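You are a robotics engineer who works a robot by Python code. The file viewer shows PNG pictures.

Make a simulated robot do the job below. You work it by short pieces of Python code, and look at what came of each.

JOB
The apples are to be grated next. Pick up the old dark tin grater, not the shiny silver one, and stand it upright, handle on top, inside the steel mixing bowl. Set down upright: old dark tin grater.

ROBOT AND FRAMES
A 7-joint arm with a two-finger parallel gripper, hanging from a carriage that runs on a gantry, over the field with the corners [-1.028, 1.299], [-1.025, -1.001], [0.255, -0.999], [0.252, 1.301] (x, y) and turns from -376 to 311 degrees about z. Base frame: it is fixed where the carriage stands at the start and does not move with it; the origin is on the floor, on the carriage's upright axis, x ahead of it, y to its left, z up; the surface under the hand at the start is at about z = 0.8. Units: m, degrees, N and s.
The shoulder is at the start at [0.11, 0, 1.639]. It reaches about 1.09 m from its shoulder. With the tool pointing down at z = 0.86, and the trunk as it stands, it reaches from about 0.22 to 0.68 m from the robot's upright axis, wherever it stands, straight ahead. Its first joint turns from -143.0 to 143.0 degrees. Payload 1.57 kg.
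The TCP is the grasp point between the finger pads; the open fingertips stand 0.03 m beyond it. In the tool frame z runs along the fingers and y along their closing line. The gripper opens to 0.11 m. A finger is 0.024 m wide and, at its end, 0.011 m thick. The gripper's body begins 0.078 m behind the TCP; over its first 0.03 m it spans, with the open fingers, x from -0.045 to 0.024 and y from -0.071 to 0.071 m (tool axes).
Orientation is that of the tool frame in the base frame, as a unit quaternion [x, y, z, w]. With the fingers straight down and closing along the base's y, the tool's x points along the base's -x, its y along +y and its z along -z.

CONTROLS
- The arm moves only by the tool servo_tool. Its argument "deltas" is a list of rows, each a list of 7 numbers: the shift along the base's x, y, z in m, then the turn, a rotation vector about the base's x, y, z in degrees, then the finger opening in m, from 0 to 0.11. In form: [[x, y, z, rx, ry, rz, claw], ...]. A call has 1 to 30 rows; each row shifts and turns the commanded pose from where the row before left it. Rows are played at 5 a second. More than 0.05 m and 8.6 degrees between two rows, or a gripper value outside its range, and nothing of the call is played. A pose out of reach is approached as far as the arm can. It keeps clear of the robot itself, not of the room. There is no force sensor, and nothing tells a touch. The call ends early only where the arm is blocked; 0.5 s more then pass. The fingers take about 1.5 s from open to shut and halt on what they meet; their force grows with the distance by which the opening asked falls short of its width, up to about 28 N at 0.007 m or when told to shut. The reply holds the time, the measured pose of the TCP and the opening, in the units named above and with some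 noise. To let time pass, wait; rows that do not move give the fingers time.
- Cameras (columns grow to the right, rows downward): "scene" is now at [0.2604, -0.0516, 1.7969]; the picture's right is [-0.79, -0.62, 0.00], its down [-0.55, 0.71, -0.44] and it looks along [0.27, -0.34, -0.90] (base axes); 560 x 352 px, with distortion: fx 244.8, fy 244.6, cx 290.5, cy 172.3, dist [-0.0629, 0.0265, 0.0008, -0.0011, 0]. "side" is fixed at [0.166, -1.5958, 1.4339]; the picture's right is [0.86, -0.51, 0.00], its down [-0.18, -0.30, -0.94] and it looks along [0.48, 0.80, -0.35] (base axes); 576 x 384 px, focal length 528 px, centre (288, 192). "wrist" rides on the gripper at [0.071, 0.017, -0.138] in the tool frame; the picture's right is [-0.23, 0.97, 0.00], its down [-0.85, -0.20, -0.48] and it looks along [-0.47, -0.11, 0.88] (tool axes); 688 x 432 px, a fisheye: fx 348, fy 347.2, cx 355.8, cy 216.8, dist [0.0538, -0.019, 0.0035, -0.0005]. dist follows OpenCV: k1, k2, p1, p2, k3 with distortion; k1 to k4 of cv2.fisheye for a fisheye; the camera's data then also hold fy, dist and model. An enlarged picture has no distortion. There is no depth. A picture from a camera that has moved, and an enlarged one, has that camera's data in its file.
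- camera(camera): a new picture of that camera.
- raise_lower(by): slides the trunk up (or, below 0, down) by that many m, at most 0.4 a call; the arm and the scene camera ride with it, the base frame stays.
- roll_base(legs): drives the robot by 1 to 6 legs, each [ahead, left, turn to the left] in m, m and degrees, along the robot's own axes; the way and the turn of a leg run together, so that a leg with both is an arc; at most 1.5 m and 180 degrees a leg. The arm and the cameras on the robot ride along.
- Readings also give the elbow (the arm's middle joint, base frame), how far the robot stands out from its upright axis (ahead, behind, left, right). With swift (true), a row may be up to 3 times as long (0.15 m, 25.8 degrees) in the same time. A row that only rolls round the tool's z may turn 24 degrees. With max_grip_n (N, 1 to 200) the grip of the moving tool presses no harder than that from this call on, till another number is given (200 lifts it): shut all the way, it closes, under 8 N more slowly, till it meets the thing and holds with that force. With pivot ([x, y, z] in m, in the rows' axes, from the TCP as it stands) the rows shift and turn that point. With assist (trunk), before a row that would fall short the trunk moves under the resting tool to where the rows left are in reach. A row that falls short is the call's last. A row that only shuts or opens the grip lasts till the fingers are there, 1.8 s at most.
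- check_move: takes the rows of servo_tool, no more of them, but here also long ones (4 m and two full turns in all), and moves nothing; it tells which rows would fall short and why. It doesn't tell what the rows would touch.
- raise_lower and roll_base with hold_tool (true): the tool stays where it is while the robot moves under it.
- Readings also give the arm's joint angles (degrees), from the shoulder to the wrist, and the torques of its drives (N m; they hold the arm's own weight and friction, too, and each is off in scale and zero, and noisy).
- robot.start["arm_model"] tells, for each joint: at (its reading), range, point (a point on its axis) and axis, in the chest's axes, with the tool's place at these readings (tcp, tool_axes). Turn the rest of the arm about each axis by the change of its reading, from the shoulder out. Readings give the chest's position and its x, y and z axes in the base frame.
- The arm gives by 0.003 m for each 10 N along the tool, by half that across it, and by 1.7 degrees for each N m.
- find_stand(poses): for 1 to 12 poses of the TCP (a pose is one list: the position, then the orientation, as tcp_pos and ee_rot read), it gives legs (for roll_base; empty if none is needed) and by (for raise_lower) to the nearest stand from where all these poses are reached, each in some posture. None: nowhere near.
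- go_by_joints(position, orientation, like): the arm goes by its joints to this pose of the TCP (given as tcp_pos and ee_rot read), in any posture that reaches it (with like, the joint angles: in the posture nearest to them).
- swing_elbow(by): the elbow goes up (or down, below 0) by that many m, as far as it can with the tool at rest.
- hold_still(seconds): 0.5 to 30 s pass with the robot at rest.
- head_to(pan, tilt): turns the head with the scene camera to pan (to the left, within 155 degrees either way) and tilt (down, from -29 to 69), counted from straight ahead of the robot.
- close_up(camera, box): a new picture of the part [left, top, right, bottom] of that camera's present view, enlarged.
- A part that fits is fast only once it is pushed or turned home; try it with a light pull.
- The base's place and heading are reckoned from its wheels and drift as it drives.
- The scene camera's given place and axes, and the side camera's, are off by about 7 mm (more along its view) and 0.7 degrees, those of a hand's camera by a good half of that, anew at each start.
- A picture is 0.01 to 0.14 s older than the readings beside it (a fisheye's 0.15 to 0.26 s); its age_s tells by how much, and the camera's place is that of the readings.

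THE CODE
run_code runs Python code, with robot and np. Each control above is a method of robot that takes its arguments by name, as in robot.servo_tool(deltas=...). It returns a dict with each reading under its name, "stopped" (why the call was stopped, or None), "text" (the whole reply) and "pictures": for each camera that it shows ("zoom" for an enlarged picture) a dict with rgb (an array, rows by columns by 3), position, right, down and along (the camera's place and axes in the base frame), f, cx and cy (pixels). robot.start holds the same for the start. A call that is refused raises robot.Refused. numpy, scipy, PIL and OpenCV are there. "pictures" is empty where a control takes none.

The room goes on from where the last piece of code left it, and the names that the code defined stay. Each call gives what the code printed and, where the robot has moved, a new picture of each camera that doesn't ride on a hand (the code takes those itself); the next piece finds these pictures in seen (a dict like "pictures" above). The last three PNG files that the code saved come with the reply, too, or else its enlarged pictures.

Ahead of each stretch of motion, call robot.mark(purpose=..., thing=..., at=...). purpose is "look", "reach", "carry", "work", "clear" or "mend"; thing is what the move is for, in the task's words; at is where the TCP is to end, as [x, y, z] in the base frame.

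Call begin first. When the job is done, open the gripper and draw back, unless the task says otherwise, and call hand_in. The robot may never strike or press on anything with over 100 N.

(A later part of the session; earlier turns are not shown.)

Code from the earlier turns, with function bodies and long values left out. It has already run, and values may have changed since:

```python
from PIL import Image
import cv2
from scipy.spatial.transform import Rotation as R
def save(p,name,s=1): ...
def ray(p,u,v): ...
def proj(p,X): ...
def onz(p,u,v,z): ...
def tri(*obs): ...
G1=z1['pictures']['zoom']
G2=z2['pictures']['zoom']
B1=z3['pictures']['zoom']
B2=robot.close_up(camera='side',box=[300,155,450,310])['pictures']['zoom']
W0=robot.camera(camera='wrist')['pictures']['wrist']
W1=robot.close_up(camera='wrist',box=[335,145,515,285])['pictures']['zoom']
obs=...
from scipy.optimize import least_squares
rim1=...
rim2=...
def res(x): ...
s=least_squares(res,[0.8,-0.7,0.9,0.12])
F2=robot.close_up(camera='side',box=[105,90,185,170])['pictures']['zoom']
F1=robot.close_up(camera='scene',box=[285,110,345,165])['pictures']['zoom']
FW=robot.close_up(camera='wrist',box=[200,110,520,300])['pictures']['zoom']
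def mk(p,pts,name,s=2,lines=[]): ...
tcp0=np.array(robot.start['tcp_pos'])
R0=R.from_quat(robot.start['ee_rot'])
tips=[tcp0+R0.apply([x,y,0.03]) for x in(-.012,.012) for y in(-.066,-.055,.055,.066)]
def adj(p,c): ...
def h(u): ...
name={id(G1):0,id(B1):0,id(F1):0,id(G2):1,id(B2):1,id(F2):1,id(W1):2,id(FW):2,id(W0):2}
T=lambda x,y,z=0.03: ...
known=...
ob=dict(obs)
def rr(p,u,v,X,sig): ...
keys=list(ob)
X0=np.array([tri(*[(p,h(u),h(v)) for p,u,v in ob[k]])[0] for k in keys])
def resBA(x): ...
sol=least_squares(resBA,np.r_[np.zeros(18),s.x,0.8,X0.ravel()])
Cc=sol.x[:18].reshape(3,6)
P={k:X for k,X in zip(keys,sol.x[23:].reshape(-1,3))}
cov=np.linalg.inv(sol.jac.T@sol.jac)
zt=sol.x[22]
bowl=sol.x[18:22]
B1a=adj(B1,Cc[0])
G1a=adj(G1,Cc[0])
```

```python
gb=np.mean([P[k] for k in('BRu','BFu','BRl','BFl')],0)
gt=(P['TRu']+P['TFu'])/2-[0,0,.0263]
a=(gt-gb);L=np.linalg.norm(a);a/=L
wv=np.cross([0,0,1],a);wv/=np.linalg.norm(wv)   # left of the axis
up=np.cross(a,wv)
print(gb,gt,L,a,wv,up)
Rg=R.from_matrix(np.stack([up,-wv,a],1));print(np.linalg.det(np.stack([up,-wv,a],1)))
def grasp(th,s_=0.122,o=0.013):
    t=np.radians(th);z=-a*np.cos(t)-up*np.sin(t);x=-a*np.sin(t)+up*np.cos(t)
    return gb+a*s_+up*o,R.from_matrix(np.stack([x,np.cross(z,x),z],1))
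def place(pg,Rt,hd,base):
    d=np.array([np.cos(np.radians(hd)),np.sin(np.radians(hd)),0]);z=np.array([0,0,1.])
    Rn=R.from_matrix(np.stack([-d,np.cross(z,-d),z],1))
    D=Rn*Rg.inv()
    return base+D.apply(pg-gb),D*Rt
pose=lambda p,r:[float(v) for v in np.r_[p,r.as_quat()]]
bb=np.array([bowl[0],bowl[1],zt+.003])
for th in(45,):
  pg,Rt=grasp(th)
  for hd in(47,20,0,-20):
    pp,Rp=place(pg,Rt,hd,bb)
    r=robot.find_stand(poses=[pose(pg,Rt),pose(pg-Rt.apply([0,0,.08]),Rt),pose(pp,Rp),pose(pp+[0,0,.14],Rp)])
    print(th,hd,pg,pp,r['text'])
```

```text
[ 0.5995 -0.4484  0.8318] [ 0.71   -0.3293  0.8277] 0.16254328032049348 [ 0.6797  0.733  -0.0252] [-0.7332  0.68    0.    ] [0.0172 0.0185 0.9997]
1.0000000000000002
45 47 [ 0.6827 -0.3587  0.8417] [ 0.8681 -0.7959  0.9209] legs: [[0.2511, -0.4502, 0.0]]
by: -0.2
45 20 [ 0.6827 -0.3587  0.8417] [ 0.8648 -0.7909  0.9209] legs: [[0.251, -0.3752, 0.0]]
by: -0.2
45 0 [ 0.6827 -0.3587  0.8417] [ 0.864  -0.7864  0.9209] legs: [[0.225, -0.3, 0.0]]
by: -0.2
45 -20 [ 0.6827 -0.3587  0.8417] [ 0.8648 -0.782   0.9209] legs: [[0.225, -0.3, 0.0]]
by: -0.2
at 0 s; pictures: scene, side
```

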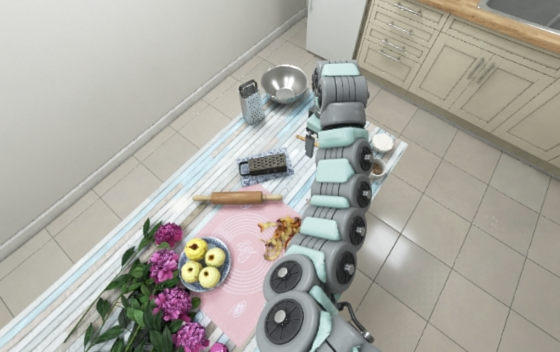

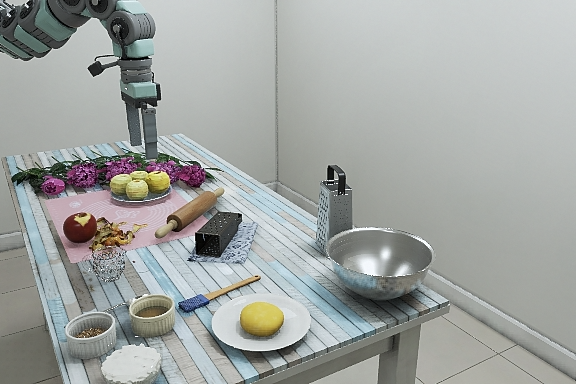

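```python
am=robot.start['arm_model']
q0=np.array(am['at']);rng=np.array(am['range']);pts=np.array(am['point']);axs=np.array(am['axis'])
Rt0=np.array(am['tool_axes']).T
def fk(q,chest,hd=0):
    Rm=R.from_euler('z',hd,degrees=True).as_matrix();t=np.array(chest,float);J=[]
    for i in range(7):
        J.append(Rm@pts[i]+t)
        Ri=R.from_rotvec(axs[i]*np.radians(q[i]-q0[i])).as_matrix()
        t=t+Rm@(pts[i]-Ri@pts[i]);Rm=Rm@Ri
    return Rm@np.array(am['tcp'])+t,R.from_matrix(Rm@Rt0),np.array(J)
nrm=np.linalg.norm(axs,axis=1)
def ik(p,r,qs,chest,hd=0):
    def f(q):
        pp,rr_,_=fk(q,chest,hd)
        return np.r_[(pp-p)*1000,np.degrees((rr_*r.inv()).as_rotvec())*3,(q-qs)*nrm*0.03]
    s=least_squares(f,np.clip(qs,rng[:,0]+1e-3,rng[:,1]-1e-3),bounds=(rng[:,0],rng[:,1]))
    return s.x,np.linalg.norm(s.fun[:6])
from scipy.spatial.transform import Slerp
def interp(p1,r1,p2,r2,n):
    sl=Slerp([0,1],R.concatenate([r1,r2]))
    return [(p1+(p2-p1)*t,sl(t)) for t in np.linspace(0,1,n+1)[1:]]
def sim(stand,dz,th,hd,verbose=False,turn=0):
    chest=np.array([stand[0],stand[1],1.5545+dz])
    pg,Rt=grasp(th);pp,Rp=place(pg,Rt,hd,bb)
    q=q0.copy();p,r,_=fk(q,chest,turn)
    p=np.array([p[0],p[1],1.1357])
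    way=[('pre',pg-Rt.apply([0,0,.09]),Rt),('g',pg,Rt),('lift',pg+[0,0,.1],Rt),('over',pp+[0,0,.14],Rp),('pl',pp,Rp),('out',pp-Rp.apply([0,0,.14]),Rp)]
    worst=0;out=[]
    for nm,p2,r2 in way:
        for pi,ri in interp(p,r,p2,r2,6):
            q,e=ik(pi,ri,q,chest,turn);worst=max(worst,e)
        p,r=p2,r2
        if verbose: print(nm,np.round(q,1),round(e,2),'elbow',fk(q,chest,turn)[2][3],'wrist',fk(q,chest,turn)[2][5])
    return worst
for st,dz,th,hd in[((.24,-.35),-.2,45,0),((.24,-.42),-.2,45,20),((.24,-.42),-.15,50,20),((.24,-.35),-.1,50,0)]:
    print(st,dz,th,hd);print(sim(st,dz,th,hd,True))
```

```text
(0.24, -0.35) -0.2 45 0
pre [-55.3  24.6  20.4  -4.1 -14.6 -33.5 -32.7] 0.02 elbow [ 0.7152 -0.1619  1.2361] wrist [ 0.8418 -0.1871  1.0642]
g [-55.5  21.7  21.9  -6.3 -10.1 -28.2 -34.3] 0.0 elbow [ 0.716  -0.1761  1.1922] wrist [ 0.7975 -0.2349  1.0022]
lift [-60.9  27.7  27.2  -8.8 -23.6 -29.4 -33.3] 0.0 elbow [ 0.7063 -0.1847  1.2902] wrist [ 0.7975 -0.2349  1.1022]
over [ 22.9  31.9  23.2  -5.4  43.4 -20.7 -87.2] 0.02 elbow [ 0.5676 -0.6699  1.3493] wrist [ 0.6993 -0.7864  1.2257]
pl [  24.5   24.4   22.4   -4.7   66.5  -19.7 -103.4] 0.0 elbow [ 0.5848 -0.6828  1.2352] wrist [ 0.6993 -0.7864  1.0857]
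out [  25.    32.1   30.2  -10.2   47.8  -19.6 -113.5] 0.0 elbow [ 0.4981 -0.6891  1.3468] wrist [ 0.6003 -0.7864  1.1847]
10.236668996994634
(0.24, -0.42) -0.2 45 20
pre [-57.7  24.2  17.8  -2.  -10.3 -36.6 -27.4] 0.03 elbow [ 0.6995 -0.1971  1.225 ] wrist [ 0.8418 -0.1871  1.0642]
g [-59.5  21.9  20.   -4.8  -6.5 -30.9 -28.9] 0.0 elbow [ 0.6977 -0.206   1.1904] wrist [ 0.7975 -0.2349  1.0022]
lift [-64.4  27.6  24.5  -7.6 -18.4 -31.8 -28.5] 0.0 elbow [ 0.6909 -0.2121  1.2874] wrist [ 0.7975 -0.2349  1.1022]
over [ 29.5  32.1  17.5  -6.3  43.9 -23.8 -99.7] 0.02 elbow [ 0.5716 -0.7465  1.3557] wrist [ 0.71   -0.8472  1.2257]
pl [  30.7   25.2   16.9   -4.9   59.2  -22.5 -112.3] 0.0 elbow [ 0.5892 -0.7602  1.2407] wrist [ 0.71   -0.8472  1.0857]
out [  37.1   31.3   20.    -8.6   44.7  -24.  -116.6] 0.0 elbow [ 0.5107 -0.781   1.3424] wrist [ 0.6169 -0.8811  1.1847]
16.769301914008693
(0.24, -0.42) -0.15 50 20
pre [-55.9  23.3  17.1  -2.9  -6.9 -33.  -26.4] 0.03 elbow [ 0.7037 -0.204   1.2591] wrist [ 0.828  -0.202   1.0838]
g [-55.8  20.4  17.8  -4.6  -2.4 -28.3 -27.9] 0.0 elbow [ 0.7017 -0.2161  1.2111] wrist [ 0.7875 -0.2456  1.0163]
lift [-60.8  26.   22.6  -8.1 -13.1 -28.3 -28.2] 0.0 elbow [ 0.7009 -0.2157  1.3107] wrist [ 0.7875 -0.2456  1.1163]
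over [  14.9   27.9   29.2   -4.9   56.7  -26.5 -111.1] 0.03 elbow [ 0.581  -0.7304  1.3448] wrist [ 0.6971 -0.8519  1.2107]
pl [  22.7   20.    22.7   -2.3   75.6  -25.4 -116.5] 0.01 elbow [ 0.5854 -0.7433  1.2188] wrist [ 0.6971 -0.8519  1.0707]
out [  21.6   25.5   32.    -6.1   59.3  -28.7 -126.2] 0.0 elbow [ 0.5257 -0.7601  1.3179] wrist [ 0.5963 -0.8886  1.1607]
3.041987672525067
(0.24, -0.35) -0.1 50 0
pre [-52.1  20.5  18.4  -2.6  -5.  -30.6 -32.3] 0.02 elbow [ 0.7161 -0.1732  1.265 ] wrist [ 0.828  -0.202   1.0838]
g [-50.   17.2  17.7  -3.3  -0.2 -26.8 -33.2] 0.0 elbow [ 0.7095 -0.1951  1.2101] wrist [ 0.7875 -0.2456  1.0163]
lift [-56.7  22.5  24.   -7.5  -9.5 -25.8 -36.3] 0.0 elbow [ 0.7167 -0.1827  1.3092] wrist [ 0.7875 -0.2456  1.1163]
over [  15.7   24.8   29.6   -5.5   71.8  -21.9 -109. ] 0.02 elbow [ 0.5795 -0.666   1.3537] wrist [ 0.6855 -0.7864  1.2107]
pl [  30.2   16.8   18.3    1.1   82.5  -20.  -101.1] 0.06 elbow [ 0.5573 -0.679   1.2058] wrist [ 0.6855 -0.7863  1.0707]
out [  15.6   22.1   36.    -9.8   79.9  -25.  -133.5] 0.01 elbow [ 0.5315 -0.6748  1.3383] wrist [ 0.5783 -0.7864  1.1607]
0.12028482617280976
at 0 s; pictures: none, as the robot has not moved
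```

```python
for st,dz,th,hd,tn in[((.24,-.42),-.12,48,0,45),((.24,-.48),-.12,48,10,47),((.24,-.42),-.12,48,-15,45),((.20,-.48),-.15,48,0,50)]:
    ch=np.array([st[0],st[1],1.5545+dz]);print(st,dz,th,hd,tn,'tool after',fk(q0,ch,tn)[0]);print(sim(st,dz,th,hd,True,tn))
H=robot.close_up(camera='side',box=[70,20,190,170])['pictures']['zoom']
```

```text
(0.24, -0.42) -0.12 48 0 45 tool after [ 0.8917 -0.4225  1.0158]
pre [-14.9  16.8  24.8   3.3   3.4 -37.3 -39.1] 0.01 elbow [ 0.6664 -0.1786  1.21  ] wrist [ 0.8337 -0.1958  1.0762]
g [-15.   13.9  25.1   1.3   9.9 -32.8 -40.1] 0.0 elbow [ 0.657  -0.1964  1.1722] wrist [ 0.7916 -0.2412  1.0108]
lift [-25.6  17.6  33.5  -1.8   2.9 -32.9 -48.9] 0.0 elbow [ 0.6503 -0.1707  1.2565] wrist [ 0.7916 -0.2412  1.1108]
over [ 61.7  24.9  26.7  -1.5  63.  -22.3 -89.7] 0.02 elbow [ 0.5641 -0.6549  1.3302] wrist [ 0.6909 -0.7864  1.2168]
pl [ 85.6  17.1   9.2   8.2  55.1 -20.5 -68.8] 3.9 elbow [ 0.5278 -0.6713  1.1682] wrist [ 0.6894 -0.7808  1.0781]
out [ 81.4  11.5  27.   21.1  81.  -27.5 -35.3] 0.0 elbow [ 0.3971 -0.687   1.1525] wrist [ 0.5868 -0.7864  1.1705]
3.9005779907152207
(0.24, -0.48) -0.12 48 10 47 tool after [ 0.8914 -0.4598  1.0158]
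pre [ -8.3  18.2  18.6   4.4  -0.3 -39.  -31.1] 0.06 elbow [ 0.6655 -0.2139  1.2089] wrist [ 0.8336 -0.1959  1.0762]
g [-10.4  15.7  20.4   1.9   5.4 -34.1 -32.4] 0.0 elbow [ 0.655  -0.227   1.1761] wrist [ 0.7916 -0.2412  1.0108]
lift [-20.9  20.2  28.3  -2.   -2.1 -33.5 -39.9] 0.0 elbow [ 0.6514 -0.2007  1.2686] wrist [ 0.7916 -0.2412  1.1108]
over [  59.    25.7   28.7   -3.5   62.8  -23.7 -101.1] 0.02 elbow [ 0.5703 -0.6974  1.3444] wrist [ 0.6937 -0.8187  1.2168]
pl [ 73.2  17.9  18.1   2.4  73.8 -21.8 -95.3] 0.05 elbow [ 0.5524 -0.7153  1.2016] wrist [ 0.6937 -0.8187  1.0768]
out [  61.    24.    34.1   -7.3   68.5  -25.4 -124. ] 0.0 elbow [ 0.519  -0.7173  1.3339] wrist [ 0.5912 -0.8368  1.1705]
0.11591552215946274
(0.24, -0.42) -0.12 48 -15 45 tool after [ 0.8917 -0.4225  1.0158]
pre [-14.9  16.8  24.8   3.3   3.4 -37.3 -39.1] 0.01 elbow [ 0.6664 -0.1786  1.21  ] wrist [ 0.8337 -0.1958  1.0762]
g [-15.   13.9  25.1   1.3   9.9 -32.8 -40.1] 0.0 elbow [ 0.657  -0.1964  1.1722] wrist [ 0.7916 -0.2412  1.0108]
lift [-25.6  17.6  33.5  -1.8   2.9 -32.9 -48.9] 0.0 elbow [ 0.6503 -0.1707  1.2565] wrist [ 0.7916 -0.2412  1.1108]
over [ 48.3  25.2  33.7  -4.5  68.3 -17.8 -89.4] 0.03 elbow [ 0.5787 -0.6154  1.3475] wrist [ 0.6972 -0.7383  1.2169]
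pl [ 58.6  17.4  25.1  -1.9  91.4 -16.3 -95.9] 0.02 elbow [ 0.5752 -0.6313  1.2178] wrist [ 0.6972 -0.7382  1.0768]
out [  56.1   26.1   36.   -17.    96.9  -18.  -153.4] 0.86 elbow [ 0.5194 -0.6509  1.3614] wrist [ 0.597  -0.7126  1.1707]
0.8649736021107598
(0.2, -0.48) -0.15 48 0 50 tool after [ 0.8494 -0.4257  0.9858]
pre [ 14.5  21.5   6.3   3.8 -13.4 -39.  -27.6] 9.46 elbow [ 0.653  -0.2342  1.2135] wrist [ 0.8207 -0.1995  1.0837]
g [ 16.5  19.2   6.5   2.6 -12.  -35.9 -26.8] 0.0 elbow [ 0.6492 -0.2553  1.1712] wrist [ 0.7916 -0.2412  1.0108]
lift [ 13.7  25.2   8.7  -3.3 -15.7 -33.9 -26.9] 0.0 elbow [ 0.664  -0.2425  1.2837] wrist [ 0.7916 -0.2412  1.1108]
over [ 65.7  28.   22.8  -4.1  56.8 -18.8 -87.9] 0.02 elbow [ 0.5462 -0.6886  1.3422] wrist [ 0.6909 -0.7864  1.2168]
pl [ 72.3  20.   17.5   0.9  70.7 -18.1 -86.9] 0.03 elbow [ 0.5427 -0.696   1.2036] wrist [ 0.6908 -0.7864  1.0768]
out [  56.9   26.7   36.    -9.8   70.1  -20.6 -122.1] 0.0 elbow [ 0.4932 -0.6885  1.3374] wrist [ 0.5868 -0.7864  1.1705]
9.458762263515379
at 0 s; pictures: 016_zoom.png
```

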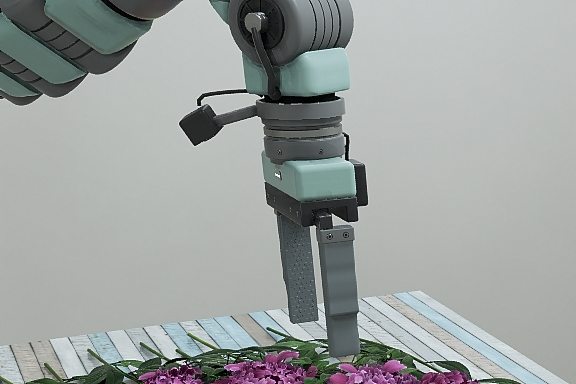

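```python
def sim2(st1,st2,dz,th,hd):
    pg,Rt=grasp(th);pp,Rp=place(pg,Rt,hd,bb)
    chest=np.array([st1[0],st1[1],1.5545+dz]);q=q0.copy();p,r,_=fk(q,chest)
    sh=np.array([st2[0]-st1[0],st2[1]-st1[1],0])
    mid=np.array([0.72,bb[1]-sh[1],pp[2]+.14])
    way=[('pre',pg-Rt.apply([0,0,.10]),Rt),('g',pg,Rt),('lift',pg+[0,0,.08],Rt),('upright',mid,Rp),('roll',None,None),('over',pp+[0,0,.13],Rp),('pl',pp,Rp),('out',pp-Rp.apply([0,0,.13]),Rp)]
    for nm,p2,r2 in way:
        if p2 is None: chest=chest+sh;p=p+sh;continue
        w=0
        for pi,ri in interp(p,r,p2,r2,6):
            q,e=ik(pi,ri,q,chest);w=max(w,e)
        p,r=p2,r2
        print(nm,p,np.round(q,1),round(w,2),'elbow',fk(q,chest)[2][3])
for args in[((.24,0),(.24,-.42),-.1,48,0),((.24,0),(.24,-.42),-.1,48,-15),((.24,-.03),(.24,-.48),-.1,48,5),((.24,0),(.24,-.45),-.05,48,-10)]:
    print(args);sim2(*args)
```

```text
((0.24, 0), (0.24, -0.42), -0.1, 48, 0)
pre [ 0.7294 -0.3083  0.9143] [-31.1   6.   33.6  13.1  24.8 -39.  -59.8] 7.61 elbow [ 0.653  -0.1178  1.1641]
g [ 0.6827 -0.3587  0.8417] [-17.9   6.5  25.6  13.   10.  -35.5 -61.8] 0.02 elbow [ 0.6296 -0.1442  1.1135]
lift [ 0.6827 -0.3587  0.9217] [-25.2   3.9  36.   14.4  31.4 -39.  -61.4] 7.69 elbow [ 0.6206 -0.1646  1.167 ]
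upright [ 0.72   -0.3664  1.0609] [ 47.    9.9  30.2  30.6  89.6 -27.6  -7.2] 29.44 elbow [ 0.3372 -0.3449  1.1747]
over [ 0.864  -0.7864  1.0509] [ 27.7  11.3  26.3  25.   71.6 -27.7 -13.5] 0.0 elbow [ 0.4836 -0.7461  1.1666]
pl [ 0.864  -0.7864  0.9209] [ 28.4   8.7  19.4  20.5  62.9 -23.1 -34. ] 0.01 elbow [ 0.4918 -0.7094  1.1023]
out [ 0.7674 -0.7864  1.0079] [ 39.2   8.   27.5  28.2  78.8 -26.3 -13.5] 0.01 elbow [ 0.3842 -0.7482  1.1393]
((0.24, 0), (0.24, -0.42), -0.1, 48, -15)
pre [ 0.7294 -0.3083  0.9143] [-31.1   6.   33.6  13.1  24.8 -39.  -59.8] 7.61 elbow [ 0.653  -0.1178  1.1641]
g [ 0.6827 -0.3587  0.8417] [-17.9   6.5  25.6  13.   10.  -35.5 -61.8] 0.02 elbow [ 0.6296 -0.1442  1.1135]
lift [ 0.6827 -0.3587  0.9217] [-25.2   3.9  36.   14.4  31.4 -39.  -61.4] 7.69 elbow [ 0.6206 -0.1646  1.167 ]
upright [ 0.72   -0.3664  1.0609] [ 45.6   9.6  30.1  35.5  75.  -28.9  24.4] 29.57 elbow [ 0.3438 -0.3431  1.1713]
over [ 0.8644 -0.7831  1.0509] [ 23.6   9.8  27.4  29.4  56.8 -28.7  16.1] 0.0 elbow [ 0.4882 -0.7338  1.1569]
pl [ 0.8644 -0.7831  0.9209] [ 20.2   6.   22.4  25.2  45.3 -22.5   3. ] 0.0 elbow [ 0.4883 -0.6896  1.091 ]
out [ 0.7711 -0.7581  1.0079] [ 34.6   6.2  27.8  34.7  58.4 -28.3  24.9] 0.01 elbow [ 0.3935 -0.7342  1.1252]
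((0.24, -0.03), (0.24, -0.48), -0.1, 48, 5)
pre [ 0.7294 -0.3083  0.9143] [-36.5  12.7  29.8   4.    4.  -31.7 -66.1] 11.23 elbow [ 0.7088 -0.0669  1.202 ]
g [ 0.6827 -0.3587  0.8417] [-26.1   9.8  25.7   5.6   5.5 -29.7 -63.5] 0.0 elbow [ 0.6793 -0.1178  1.1463]
lift [ 0.6827 -0.3587  0.9217] [-36.5  11.7  33.4   1.6   7.9 -28.3 -73.7] 0.01 elbow [ 0.6989 -0.0908  1.2132]
upright [ 0.72   -0.3364  1.0609] [  22.2   29.8   36.   -17.    56.   -18.9 -149. ] 23.81 elbow [ 0.4771 -0.3672  1.4194]
over [ 0.864  -0.7876  1.0509] [   6.7   27.6   33.2  -15.9   83.7  -17.8 -149.3] 19.91 elbow [ 0.593  -0.7661  1.3943]
pl [ 0.864  -0.7876  0.9209] [   6.2   19.4   27.7  -13.8  105.7  -22.1 -151.8] 0.01 elbow [ 0.6354 -0.7462  1.2765]
out [ 0.7678 -0.796   1.0079] [  13.2   25.    36.   -17.    78.3  -21.3 -159.1] 9.68 elbow [ 0.5426 -0.7963  1.3694]
((0.24, 0), (0.24, -0.45), -0.05, 48, -10)
pre [ 0.7294 -0.3083  0.9143] [-20.2   8.6  23.3  13.4   4.3 -38.  -60.2] 3.72 elbow [ 0.6588 -0.1112  1.1708]
g [ 0.6827 -0.3587  0.8417] [  8.8  11.4   5.3   9.9 -29.2 -31.4 -60.8] 4.08 elbow [ 0.6541 -0.1303  1.144 ]
lift [ 0.6827 -0.3587  0.9217] [ -4.2  17.6  13.8  -0.1 -24.3 -25.  -57.7] 0.05 elbow [ 0.7258 -0.121   1.2564]
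upright [ 0.72   -0.3364  1.0609] [115.1  20.6 -33.   -7.8  37.2  -5.1 -83.2] 0.11 elbow [ 0.392  -0.3311  1.3609]
over [ 0.8642 -0.7842  1.0509] [ 77.6  22.8 -20.2  -5.3  46.8  -5.1 -76.1] 0.01 elbow [ 0.5406 -0.7785  1.3557]
pl [ 0.8642 -0.7842  0.9209] [ 69.7  15.6 -13.3   0.6  42.5  -7.1 -81.4] 0.0 elbow [ 0.5357 -0.7562  1.2226]
out [ 0.769  -0.7674  1.0079] [101.9  17.7 -27.8  -6.4  36.4  -3.4 -85.9] 0.01 elbow [ 0.4411 -0.7813  1.3033]
at 0 s; pictures: none, as the robot has not moved
```

```python
def rows_from(p,r,way,w=0.09):
    rows=[]
    for p2,r2 in way:
        rows.append([float(v) for v in np.r_[p2-p,np.degrees((r2*r.inv()).as_rotvec()),w]]);p,r=p2,r2
    return rows
def chk(st1,st2,dz,th,hd,tn=0):
    pg,Rt=grasp(th);pp,Rp=place(pg,Rt,hd,bb)
    Z=R.from_euler('z',-tn,degrees=True)
    loc=lambda p,r,st:(Z.apply(p-np.array([st[0],st[1],dz])),Z*r)
    way=[loc(pg-Rt.apply([0,0,.10]),Rt,st1),loc(pg,Rt,st1),loc(pg+[0,0,.07],Rt,st1),loc(pp+[-.03,0,.125],Rp,st2),loc(pp+[0,0,.11],Rp,st2),loc(pp,Rp,st2),loc(pp-Rp.apply([0,0,.13]),Rp,st2)]
    r=robot.check_move(deltas=rows_from(tcp0,R0,way));return r['text']
for args in[((.24,-.35),(.24,-.35),-.1,48,0),((.24,-.40),(.24,-.40),-.1,48,0),((.24,-.40),(.24,-.40),-.1,48,0,45),((.12,0),(.2,-.42),-.1,48,0),((.15,-.05),(.2,-.42),-.1,48,0),((.24,-.38),(.24,-.38),-.08,48,-10)]:
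    print(args,chk(*args))
```

```text
((0.24, -0.35), (0.24, -0.35), -0.1, 48, 0) would fall short: row 1, 2, 3, 4 (row 1: joint 3, 6 at its end (1 is at the shoulder); short by 0.517 m and 62.0 degrees; another posture of the arm reaches the last pose; with assist the robot looks for a place from which the rows are in reach)
((0.24, -0.4), (0.24, -0.4), -0.1, 48, 0) would fall short: row 1, 2, 3, 4 (row 1: joint 3, 6 at its end (1 is at the shoulder); short by 0.565 m and 63.0 degrees; another posture of the arm reaches the last pose; with assist the robot looks for a place from which the rows are in reach)
((0.24, -0.4), (0.24, -0.4), -0.1, 48, 0, 45) would fall short: row 1, 2, 3, 4 (row 1: joint 3, 6 at its end (1 is at the shoulder); short by 0.219 m and 42.0 degrees; another posture of the arm reaches the last pose; with assist the robot looks for a place from which the rows are in reach)
((0.12, 0), (0.2, -0.42), -0.1, 48, 0) would fall short: row 1, 2, 3 (row 1: the arm can't take that pose from this posture; short by 0.02 m and 5.0 degrees; another posture of the arm reaches the last pose; with assist the robot looks for a place from which the rows are in reach)
((0.15, -0.05), (0.2, -0.42), -0.1, 48, 0) would fall short: row 4, 5, 6, 7 (row 4: joint 2, 3 at its end (1 is at the shoulder); short by 0.113 m and 65.0 degrees; another posture of the arm reaches the last pose; with assist the robot looks for a place from which the rows are in reach)
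((0.24, -0.38), (0.24, -0.38), -0.08, 48, -10) would fall short: row 1, 2, 3, 4 (row 1: joint 3, 6 at its end (1 is at the shoulder); short by 0.551 m and 63.0 degrees; another posture of the arm reaches the last pose; with assist the robot looks for a place from which the rows are in reach)
at 0 s; pictures: scene, side
```

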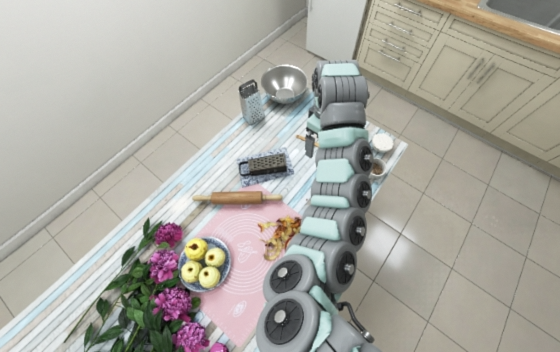

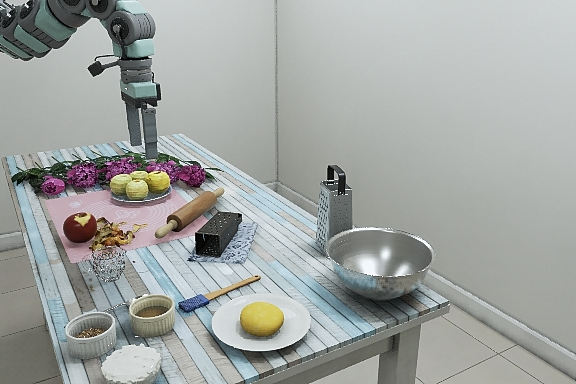

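```python
import time
def chk1(st1,dz,th,tn=0):
    pg,Rt=grasp(th)
    Z=R.from_euler('z',-tn,degrees=True)
    loc=lambda p,r,st:(Z.apply(p-np.array([st[0],st[1],dz])),Z*r)
    way=[loc(pg-Rt.apply([0,0,.09]),Rt,st1),loc(pg,Rt,st1),loc(pg+[0,0,.07],Rt,st1)]
    return robot.check_move(deltas=rows_from(tcp0,R0,way))['text']
t=time.time()
for dz in(0,-.05,-.1):
  for st in[(.24,.1),(.24,0),(.24,-.1),(.24,-.2),(.17,0),(.17,-.1),(.17,-.2),(.1,-.1),(.1,-.25)]:
    print(dz,st,chk1(st,dz,48)[:135])
print(time.time()-t)
```

```text
0 (0.24, 0.1) would fall short: row 1, 2, 3 (row 1: the arm can't take that pose from this posture; short by 0.006 m and 2.0 degrees; another posture
0 (0.24, 0) every row is in reach
0 (0.24, -0.1) would fall short: row 1 (row 1: joint 3, 6 at its end (1 is at the shoulder); short by 0.307 m and 57.0 degrees; another posture of the
0 (0.24, -0.2) would fall short: row 1 (row 1: joint 3, 6 at its end (1 is at the shoulder); short by 0.406 m and 61.0 degrees; another posture of the
0 (0.17, 0) would fall short: row 1, 2, 3 (row 1: the arm can't take that pose from this posture; short by 0.032 m and 7.0 degrees; the last pose i
0 (0.17, -0.1) would fall short: row 1, 2 (row 1: the arm can't take that pose from this posture; short by 0.009 m and 2.0 degrees; another posture of
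0 (0.17, -0.2) would fall short: row 1, 2 (row 1: joint 3, 6 at its end (1 is at the shoulder); short by 0.416 m and 61.0 degrees; another posture of 
0 (0.1, -0.1) would fall short: row 1, 2, 3 (row 1: the arm can't take that pose from this posture; short by 0.081 m and 14.0 degrees; the last pose 
0 (0.1, -0.25) would fall short: row 1, 2, 3 (row 1: joint 3, 6 at its end (1 is at the shoulder); short by 0.464 m and 60.0 degrees; the last pose is
-0.05 (0.24, 0.1) would fall short: row 2 (row 2: the arm can't take that pose from this posture; short by 0.01 m and 0.0 degrees; another posture of the
-0.05 (0.24, 0) every row is in reach
-0.05 (0.24, -0.1) would fall short: row 1 (row 1: joint 3, 6 at its end (1 is at the shoulder); short by 0.298 m and 61.0 degrees; another posture of the
-0.05 (0.24, -0.2) would fall short: row 1, 2, 3 (row 1: joint 3, 6 at its end (1 is at the shoulder); short by 0.388 m and 62.0 degrees; another posture 
-0.05 (0.17, 0) would fall short: row 2 (row 2: the arm can't take that pose from this posture; short by 0.077 m and 0.0 degrees; another posture of th
-0.05 (0.17, -0.1) would fall short: row 1 (row 1: joint 3, 6 at its end (1 is at the shoulder); short by 0.281 m and 55.0 degrees; another posture of the
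-0.05 (0.17, -0.2) would fall short: row 1 (row 1: joint 3, 6 at its end (1 is at the shoulder); short by 0.392 m and 61.0 degrees; another posture of the
-0.05 (0.1, -0.1) would fall short: row 1, 2, 3 (row 1: the arm can't take that pose from this posture; short by 0.053 m and 10.0 degrees; the last pose 
-0.05 (0.1, -0.25) would fall short: row 1, 2, 3 (row 1: joint 3, 6 at its end (1 is at the shoulder); short by 0.456 m and 62.0 degrees; another posture 
-0.1 (0.24, 0.1) every row is in reach
-0.1 (0.24, 0) would fall short: row 1 (row 1: joint 3, 6 at its end (1 is at the shoulder); short by 0.174 m and 55.0 degrees; another posture of the
-0.1 (0.24, -0.1) would fall short: row 1, 2, 3 (row 1: joint 3, 6 at its end (1 is at the shoulder); short by 0.277 m and 62.0 degrees; another posture 
-0.1 (0.24, -0.2) would fall short: row 1, 2, 3 (row 1: joint 3, 6 at its end (1 is at the shoulder); short by 0.369 m and 62.0 degrees; another posture 
-0.1 (0.17, 0) every row is in reach
-0.1 (0.17, -0.1) would fall short: row 1 (row 1: joint 3, 6 at its end (1 is at the shoulder); short by 0.284 m and 60.0 degrees; another posture of the
-0.1 (0.17, -0.2) would fall short: row 1, 2, 3 (row 1: joint 3, 6 at its end (1 is at the shoulder); short by 0.38 m and 62.0 degrees; another posture o
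-0.1 (0.1, -0.1) would fall short: row 1, 2 (row 1: the arm can't take that pose from this posture; short by 0.023 m and 5.0 degrees; another posture of
-0.1 (0.1, -0.25) would fall short: row 1, 2, 3 (row 1: joint 3, 6 at its end (1 is at the shoulder); short by 0.445 m and 63.0 degrees; another posture 
4.1273980140686035
at 0 s; pictures: scene, side
```

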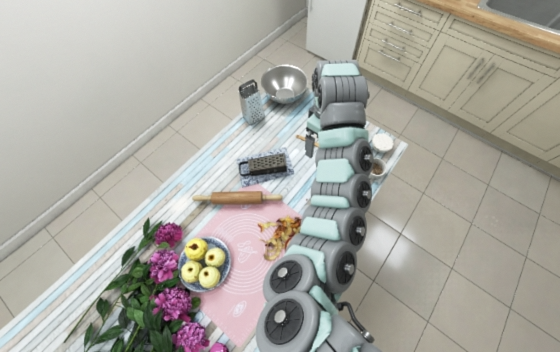

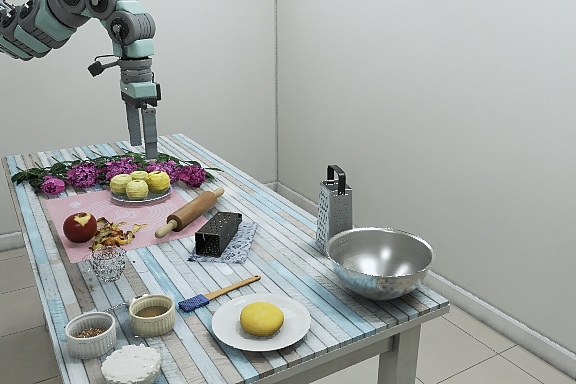

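```python
def chk2(st1,st2,dz,th,hd,lift=.10):
    pg,Rt=grasp(th);pp,Rp=place(pg,Rt,hd,bb)
    loc=lambda p,r,st:(p-np.array([st[0],st[1],dz]),r)
    way=[loc(pg-Rt.apply([0,0,.09]),Rt,st1),loc(pg,Rt,st1),loc(pg+[0,0,lift],Rt,st1),loc(pp+[-.06,0,.125],Rp,st2),loc(pp+[0,0,.115],Rp,st2),loc(pp,Rp,st2),loc(pp-Rp.apply([0,0,.13]),Rp,st2)]
    tx=robot.check_move(deltas=rows_from(tcp0,R0,way))['text']
    return 'OK' if tx.startswith('every') else tx[18:].split(';')[0][:60]+tx.split(';')[1]
for st1,dz in[((.24,0),0),((.24,0),-.04),((.24,.04),-.04),((.24,.08),-.08),((.2,.03),-.08)]:
  for hd in(-20,0,20):
    print(st1,dz,hd)
    for st2 in[(.24,-.35),(.24,-.45),(.17,-.42),(.17,-.55)]:
        print('    ',st2,chk2(st1,st2,dz,48,hd))
```

```text
(0.24, 0) 0 -20
     (0.24, -0.35) OK
     (0.24, -0.45) OK
     (0.17, -0.42) OK
     (0.17, -0.55) OK
(0.24, 0) 0 0
     (0.24, -0.35) OK
     (0.24, -0.45) OK
     (0.17, -0.42) OK
     (0.17, -0.55) OK
(0.24, 0) 0 20
     (0.24, -0.35) row 6, 7 (row 6: the arm can't take that pose from this post short by 0.055 m and 0.0 degrees
     (0.24, -0.45) OK
     (0.17, -0.42) row 6 (row 6: the arm can't take that pose from this posture short by 0.035 m and 0.0 degrees
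     (0.17, -0.55) OK
(0.24, 0) -0.04 -20
     (0.24, -0.35) row 4, 5, 6, 7 (row 4: joint 2, 3, 4 at its end (1 is at the short by 0.126 m and 78.0 degrees
     (0.24, -0.45) row 4, 5, 6, 7 (row 4: joint 2, 3, 4 at its end (1 is at the short by 0.126 m and 84.0 degrees
     (0.17, -0.42) row 4, 5, 6, 7 (row 4: joint 2, 3, 4 at its end (1 is at the short by 0.149 m and 74.0 degrees
     (0.17, -0.55) row 4, 5, 6, 7 (row 4: joint 2, 3, 4 at its end (1 is at the short by 0.195 m and 83.0 degrees
(0.24, 0) -0.04 0
     (0.24, -0.35) row 4, 5, 7 (row 4: joint 2, 3, 4 at its end (1 is at the sh short by 0.125 m and 71.0 degrees
     (0.24, -0.45) row 4, 5, 6, 7 (row 4: joint 2, 3, 4 at its end (1 is at the short by 0.125 m and 78.0 degrees
     (0.17, -0.42) row 4, 5, 7 (row 4: joint 2, 3, 4 at its end (1 is at the sh short by 0.143 m and 66.0 degrees
     (0.17, -0.55) row 4, 5, 6, 7 (row 4: joint 2, 3, 4 at its end (1 is at the short by 0.192 m and 77.0 degrees
(0.24, 0) -0.04 20
     (0.24, -0.35) row 4, 6 (row 4: joint 2, 3, 4 at its end (1 is at the shoul short by 0.114 m and 60.0 degrees
     (0.24, -0.45) row 4, 5, 6 (row 4: joint 2, 3, 4 at its end (1 is at the sh short by 0.121 m and 72.0 degrees
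     (0.17, -0.42) row 4 (row 4: joint 2, 3 at its end (1 is at the shoulder) short by 0.126 m and 55.0 degrees
     (0.17, -0.55) row 4, 5, 6, 7 (row 4: joint 2, 3, 4 at its end (1 is at the short by 0.187 m and 72.0 degrees
(0.24, 0.04) -0.04 -20
     (0.24, -0.35) row 4, 5, 6, 7 (row 4: joint 2, 3, 4 at its end (1 is at the short by 0.1 m and 68.0 degrees
     (0.24, -0.45) row 4, 5, 6, 7 (row 4: joint 2, 3, 4 at its end (1 is at the short by 0.125 m and 78.0 degrees
     (0.17, -0.42) row 4, 5, 6, 7 (row 4: joint 2, 3, 4 at its end (1 is at the short by 0.134 m and 66.0 degrees
     (0.17, -0.55) row 4, 5, 6, 7 (row 4: joint 2, 3, 4 at its end (1 is at the short by 0.195 m and 77.0 degrees
(0.24, 0.04) -0.04 0
     (0.24, -0.35) row 4, 5, 7 (row 4: joint 2, 3, 4 at its end (1 is at the sh short by 0.095 m and 58.0 degrees
     (0.24, -0.45) row 4, 5, 6, 7 (row 4: joint 2, 3, 4 at its end (1 is at the short by 0.121 m and 71.0 degrees
     (0.17, -0.42) row 4, 5, 7 (row 4: joint 2, 3 at its end (1 is at the shoul short by 0.125 m and 57.0 degrees
     (0.17, -0.55) row 4, 5, 6, 7 (row 4: joint 2, 3, 4 at its end (1 is at the short by 0.191 m and 71.0 degrees
(0.24, 0.04) -0.04 20
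     (0.24, -0.35) row 6 (row 6: the arm can't take that pose from this posture short by 0.015 m and 0.0 degrees
     (0.24, -0.45) row 4, 5 (row 4: joint 2, 3, 4 at its end (1 is at the shoul short by 0.114 m and 63.0 degrees
     (0.17, -0.42) OK
     (0.17, -0.55) row 4, 5, 6, 7 (row 4: joint 2, 3, 4 at its end (1 is at the short by 0.18 m and 63.0 degrees
(0.24, 0.08) -0.08 -20
     (0.24, -0.35) row 4, 5, 6, 7 (row 4: joint 2, 3 at its end (1 is at the sh short by 0.111 m and 75.0 degrees
     (0.24, -0.45) row 4, 5, 6, 7 (row 4: joint 2, 3 at its end (1 is at the sh short by 0.147 m and 82.0 degrees
     (0.17, -0.42) row 4, 5, 6, 7 (row 4: joint 2, 3 at its end (1 is at the sh short by 0.156 m and 74.0 degrees
     (0.17, -0.55) row 4, 5, 6, 7 (row 4: joint 2, 3 at its end (1 is at the sh short by 0.228 m and 82.0 degrees
(0.24, 0.08) -0.08 0
     (0.24, -0.35) row 4, 5, 6, 7 (row 4: joint 2, 3 at its end (1 is at the sh short by 0.107 m and 67.0 degrees
     (0.24, -0.45) row 4, 5, 6, 7 (row 4: joint 2, 3 at its end (1 is at the sh short by 0.144 m and 75.0 degrees
     (0.17, -0.42) row 4, 5, 6, 7 (row 4: joint 2, 3 at its end (1 is at the sh short by 0.15 m and 66.0 degrees
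     (0.17, -0.55) row 4, 5, 6, 7 (row 4: joint 2, 3 at its end (1 is at the sh short by 0.225 m and 75.0 degrees
(0.24, 0.08) -0.08 20
     (0.24, -0.35) row 4 (row 4: joint 2, 3 at its end (1 is at the shoulder) short by 0.087 m and 52.0 degrees
     (0.24, -0.45) row 4, 5, 6, 7 (row 4: joint 2, 3 at its end (1 is at the sh short by 0.139 m and 69.0 degrees
     (0.17, -0.42) row 4 (row 4: joint 2, 3 at its end (1 is at the shoulder) short by 0.125 m and 52.0 degrees
     (0.17, -0.55) row 4, 5, 6, 7 (row 4: joint 2, 3 at its end (1 is at the sh short by 0.217 m and 69.0 degrees
(0.2, 0.03) -0.08 -20
     (0.24, -0.35) row 4, 5, 6, 7 (row 4: joint 2, 3 at its end (1 is at the sh short by 0.097 m and 75.0 degrees
     (0.24, -0.45) row 4, 5, 6, 7 (row 4: joint 2, 3 at its end (1 is at the sh short by 0.108 m and 81.0 degrees
     (0.17, -0.42) row 4, 5, 6, 7 (row 4: joint 2, 3 at its end (1 is at the sh short by 0.124 m and 73.0 degrees
     (0.17, -0.55) row 4, 5, 6, 7 (row 4: joint 2, 3 at its end (1 is at the sh short by 0.179 m and 80.0 degrees
(0.2, 0.03) -0.08 0
     (0.24, -0.35) row 4, 5, 6, 7 (row 4: joint 2, 3 at its end (1 is at the sh short by 0.094 m and 68.0 degrees
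     (0.24, -0.45) row 4, 5, 6, 7 (row 4: joint 2, 3 at its end (1 is at the sh short by 0.107 m and 74.0 degrees
     (0.17, -0.42) row 4, 5, 6, 7 (row 4: joint 2, 3 at its end (1 is at the sh short by 0.118 m and 65.0 degrees
     (0.17, -0.55) row 4, 5, 6, 7 (row 4: joint 2, 3 at its end (1 is at the sh short by 0.176 m and 74.0 degrees
(0.2, 0.03) -0.08 20
     (0.24, -0.35) row 4 (row 4: joint 2, 3 at its end (1 is at the shoulder) short by 0.086 m and 58.0 degrees
     (0.24, -0.45) row 4, 5, 6, 7 (row 4: joint 2, 3 at its end (1 is at the sh short by 0.104 m and 68.0 degrees
     (0.17, -0.42) row 4 (row 4: joint 2, 3 at its end (1 is at the shoulder) short by 0.1 m and 52.0 degrees
     (0.17, -0.55) row 4, 5, 6, 7 (row 4: joint 2, 3 at its end (1 is at the sh short by 0.171 m and 68.0 degrees
at 0 s; pictures: scene, side
```

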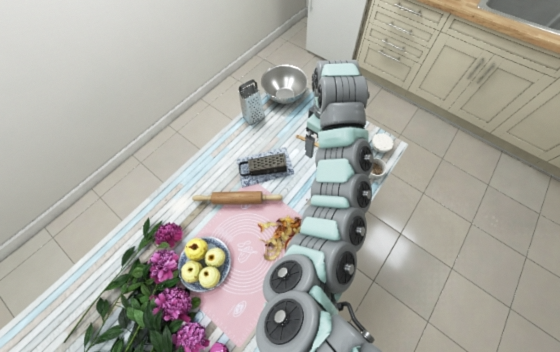

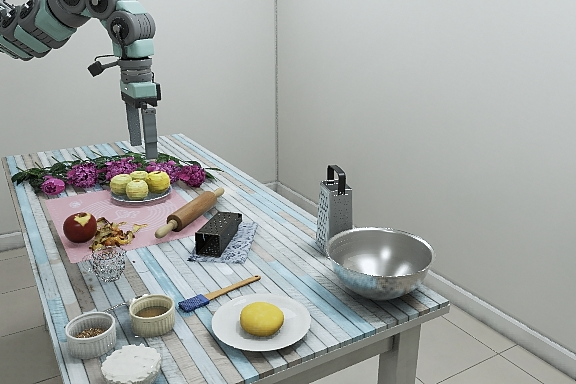

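```python
pg,Rt=grasp(48)
robot.mark(purpose='reach',thing='old dark tin grater',at=[float(v) for v in pg])
r=robot.roll_base(legs=[[0.24,0,0]])
print(r['text'])
Wa=robot.camera(camera='wrist')['pictures']['wrist']
Sa=robot.camera(camera='scene')['pictures']['scene']
def box_lines(P):
    return [[P['BRu'],P['BFu'],P['TFu'],P['TRu'],P['BRu']],[P['BRu'],P['BRl'],P['BFl'],P['BFu']]]
mk(adj(Wa,Cc[2]),[],'a.png',2,box_lines(P))
print(proj(adj(Sa,Cc[0]),np.array([gb,gt,bb])))
```

```text
time_s: 1.9
tcp_pos: [0.6965, -0.4647, 1.1356]
ee_rot: [0.0, 1.0, 0.0, -0.001]
width: 0.1101
joint angles: [8.6, 16.2, 36.0, 13.1, 45.4, -39.3, -49.7]
joint torques: [-0.72, 11.38, 6.44, 3.4, 0.22, -0.01, 0.02]
elbow: [0.5592, -0.2996, 1.3734]
trunk travel left (down, up): [-0.492, 0.103]
robot x, y, heading: [0.2425, -0.003, -0.3]
stands out: [0.526, 0.14, 0.1, 0.534]
chest position: [0.24, -0.0008, 1.5546]
chest axes: [[1.0, -0.0035, 0.0], [0.0035, 1.0, 0.0], [0.0, 0.0, 1.0]]
head pan, tilt: [-51.9, 64.0]
[[329.4841 193.1541]
 [291.3826 199.3624]
 [320.4204 115.7464]]
at 2 s; pictures: scene, side, a.png
```

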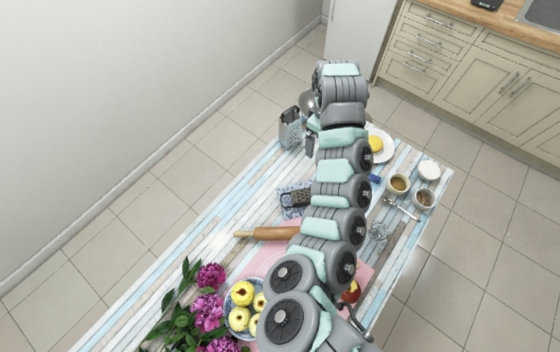

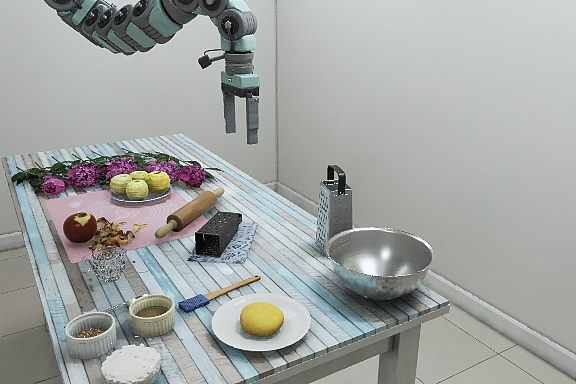

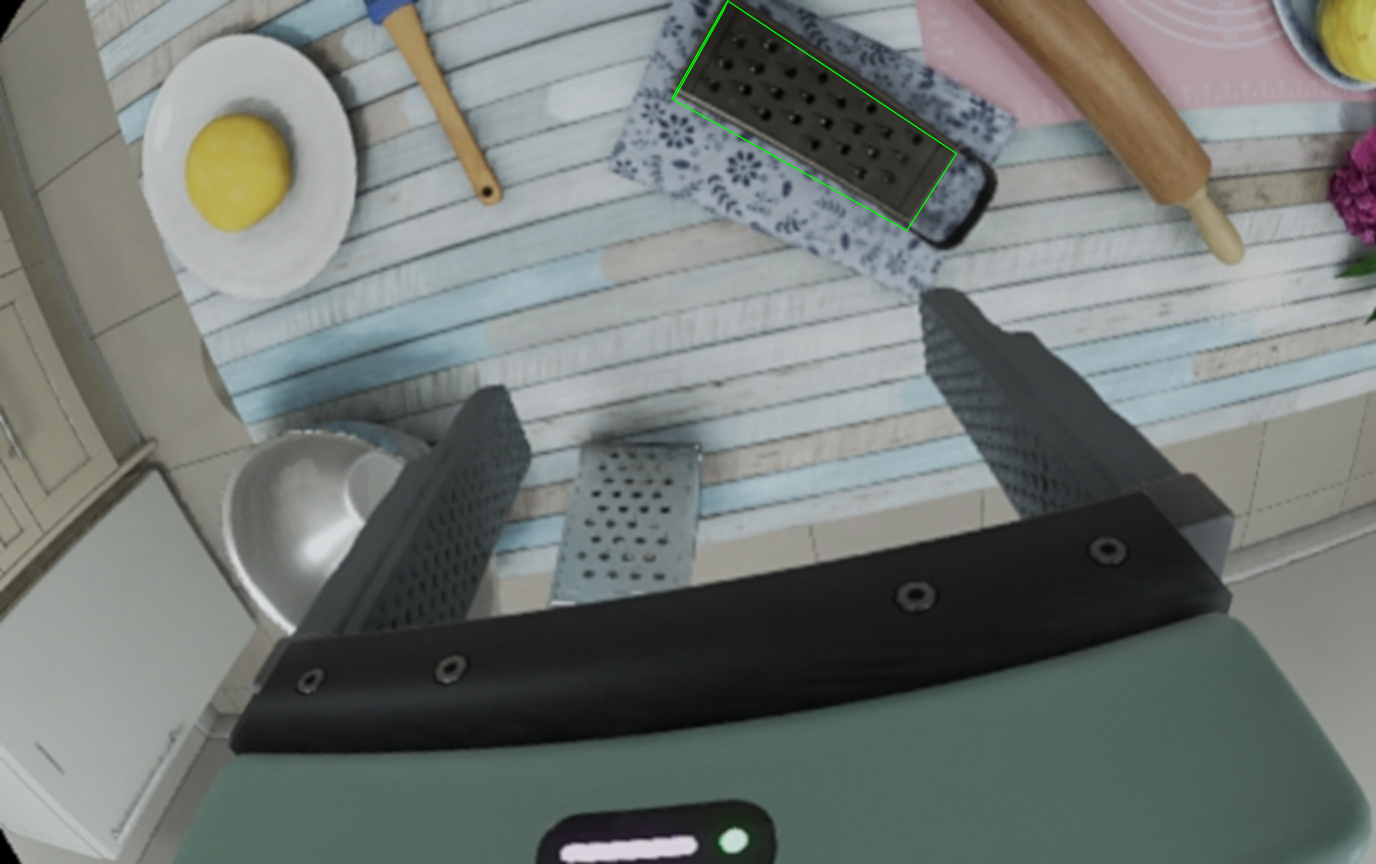

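```python
def cur(r): return np.array(r['tcp_pos']),R.from_quat(r['ee_rot'])
def ease(n):
    t=np.linspace(0,1,n+1)[1:]
    return 0.5*t+0.5*(3*t**2-2*t**3)
def seg(p1,r1,p2,r2,n,ctrl=None):
    sl=Slerp([0,1],R.concatenate([r1,r2]));out=[]
    for t in ease(n):
        t=min(t,1.)
        p=p1+(p2-p1)*t if ctrl is None else (1-t)**2*p1+2*t*(1-t)*ctrl+t*t*p2
        out.append((p,sl(t)))
    return out
def lim(rows):
    A=np.array(rows);return len(A),np.linalg.norm(A[:,:3],axis=1).max().round(4),np.linalg.norm(A[:,3:6],axis=1).max().round(2)
p,rt=cur(r)
pre=pg-Rt.apply([0,0,.085])
way=seg(p,rt,pre,Rt,11)
rows=rows_from(p,rt,way,0.10)
full=rows+rows_from(pre,Rt,seg(pre,Rt,pg,Rt,5),.1)+rows_from(pg,Rt,seg(pg,Rt,pg+[0,0,.1],Rt,5),.1)
c=robot.check_move(deltas=full)['text'];print(lim(rows),c)
if c.startswith('every'):
    r=robot.servo_tool(deltas=rows);print(r['text'],pre,Rt.as_quat())
    Wb=robot.camera(camera='wrist')['pictures']['wrist']
    mk(adj(Wb,Cc[2]),[pg],'a.png',2,box_lines(P))
```

```text
(11, np.float64(0.0314), np.float64(7.17)) every row is in reach
time_s: 4.6
tcp_pos: [0.7226, -0.3159, 0.9039]
ee_rot: [-0.369, 0.852, -0.149, -0.341]
width: 0.0997
joint angles: [-16.4, 14.9, 18.0, 3.8, -13.2, -29.4, -59.6]
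joint torques: [-1.23, 11.85, 5.01, 2.25, -1.25, -0.32, 0.08]
elbow: [0.693, -0.081, 1.2132]
joints allow a turn about the tool's z of: [230.0, -130.0]
trunk travel left (down, up): [-0.492, 0.103]
robot x, y, heading: [0.243, -0.003, -0.3]
stands out: [0.649, 0.14, 0.101, 0.376]
chest position: [0.2405, -0.0009, 1.5541]
chest axes: [[1.0, -0.0034, 0.0001], [0.0034, 1.0, -0.0001], [-0.0001, 0.0001, 1.0]]
head pan, tilt: [-51.9, 64.0] [ 0.7224 -0.3159  0.9034] [-0.3716  0.8514 -0.1481 -0.3392]
at 5 s; pictures: scene, side, a.png
```

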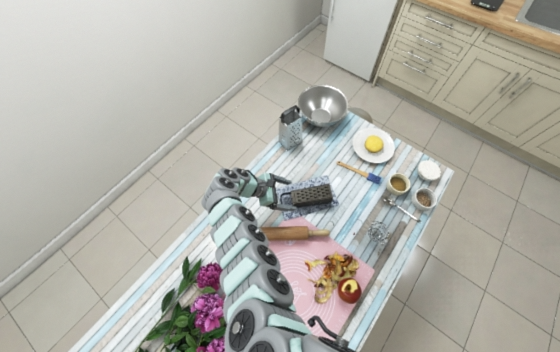

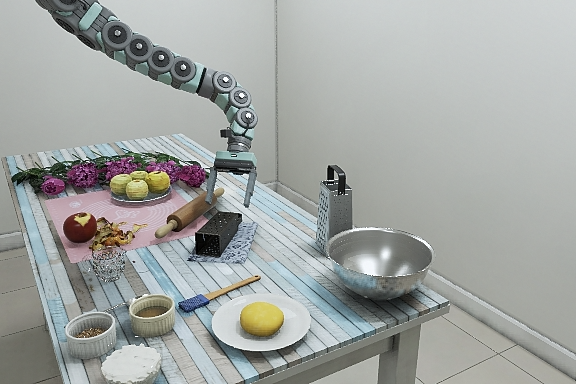

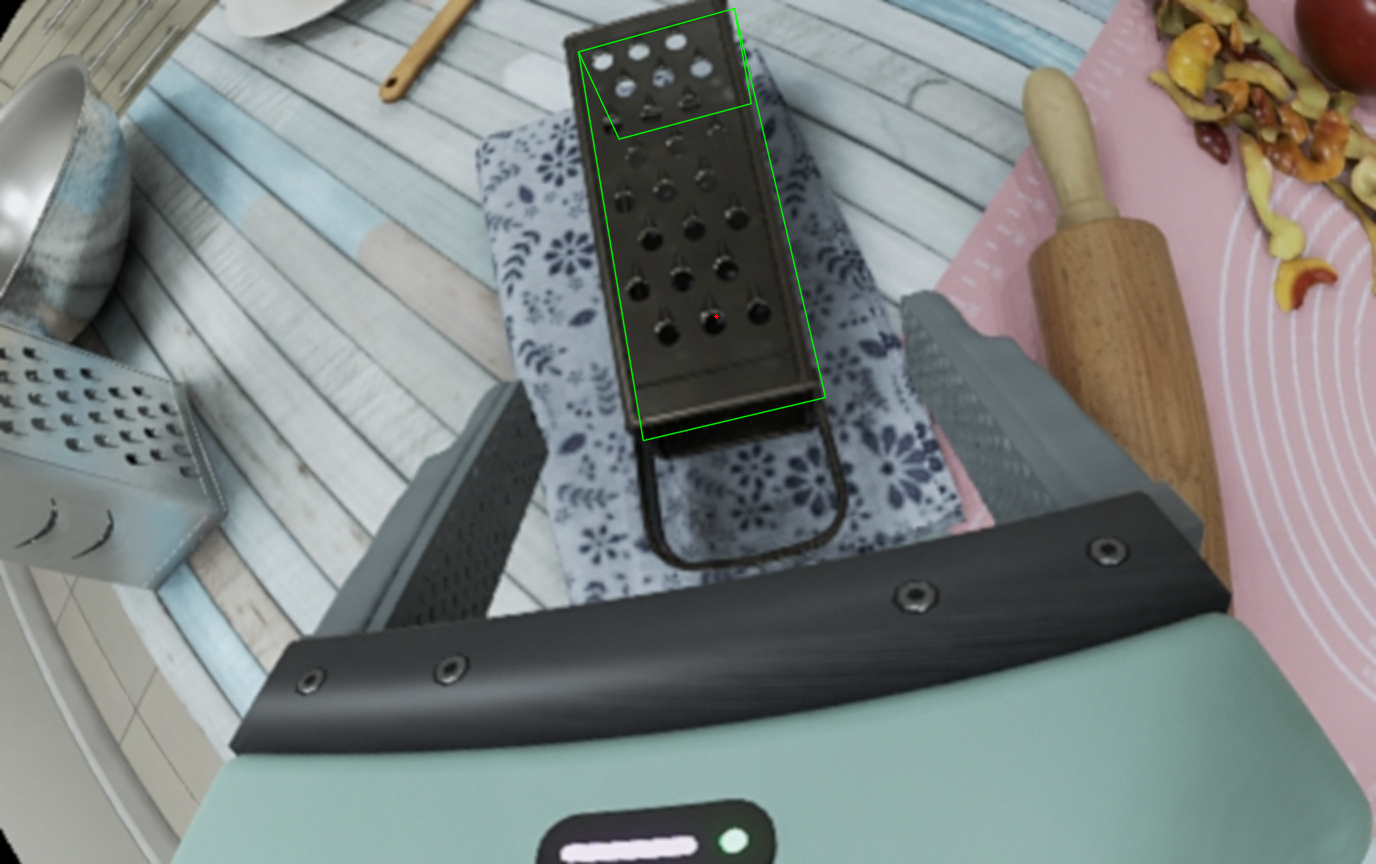

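```python
rb=r;pb,Rb=cur(r)
Wz=robot.close_up(camera='wrist',box=[240,0,480,300])['pictures']['zoom']
Sz=robot.close_up(camera='side',box=[175,145,295,265])['pictures']['zoom']
Cz=robot.close_up(camera='scene',box=[255,160,345,222])['pictures']['zoom']
tp=lambda p,Rr,w:[p+Rr.apply([x,y,0.03]) for x in(-.012,.012) for y in(-w/2-.011,-w/2,w/2,w/2+.011)]
mk(adj(Wz,Cc[2]),tp(pb,Rb,.0997),'a.png',2,box_lines(P))
mk(adj(Sz,Cc[1]),tp(pb,Rb,.0997),'b.png',2,box_lines(P))
mk(adj(Cz,Cc[0]),tp(pb,Rb,.0997),'c.png',2,box_lines(P))
```

```text
at 5 s; pictures: a.png, b.png, c.png
```

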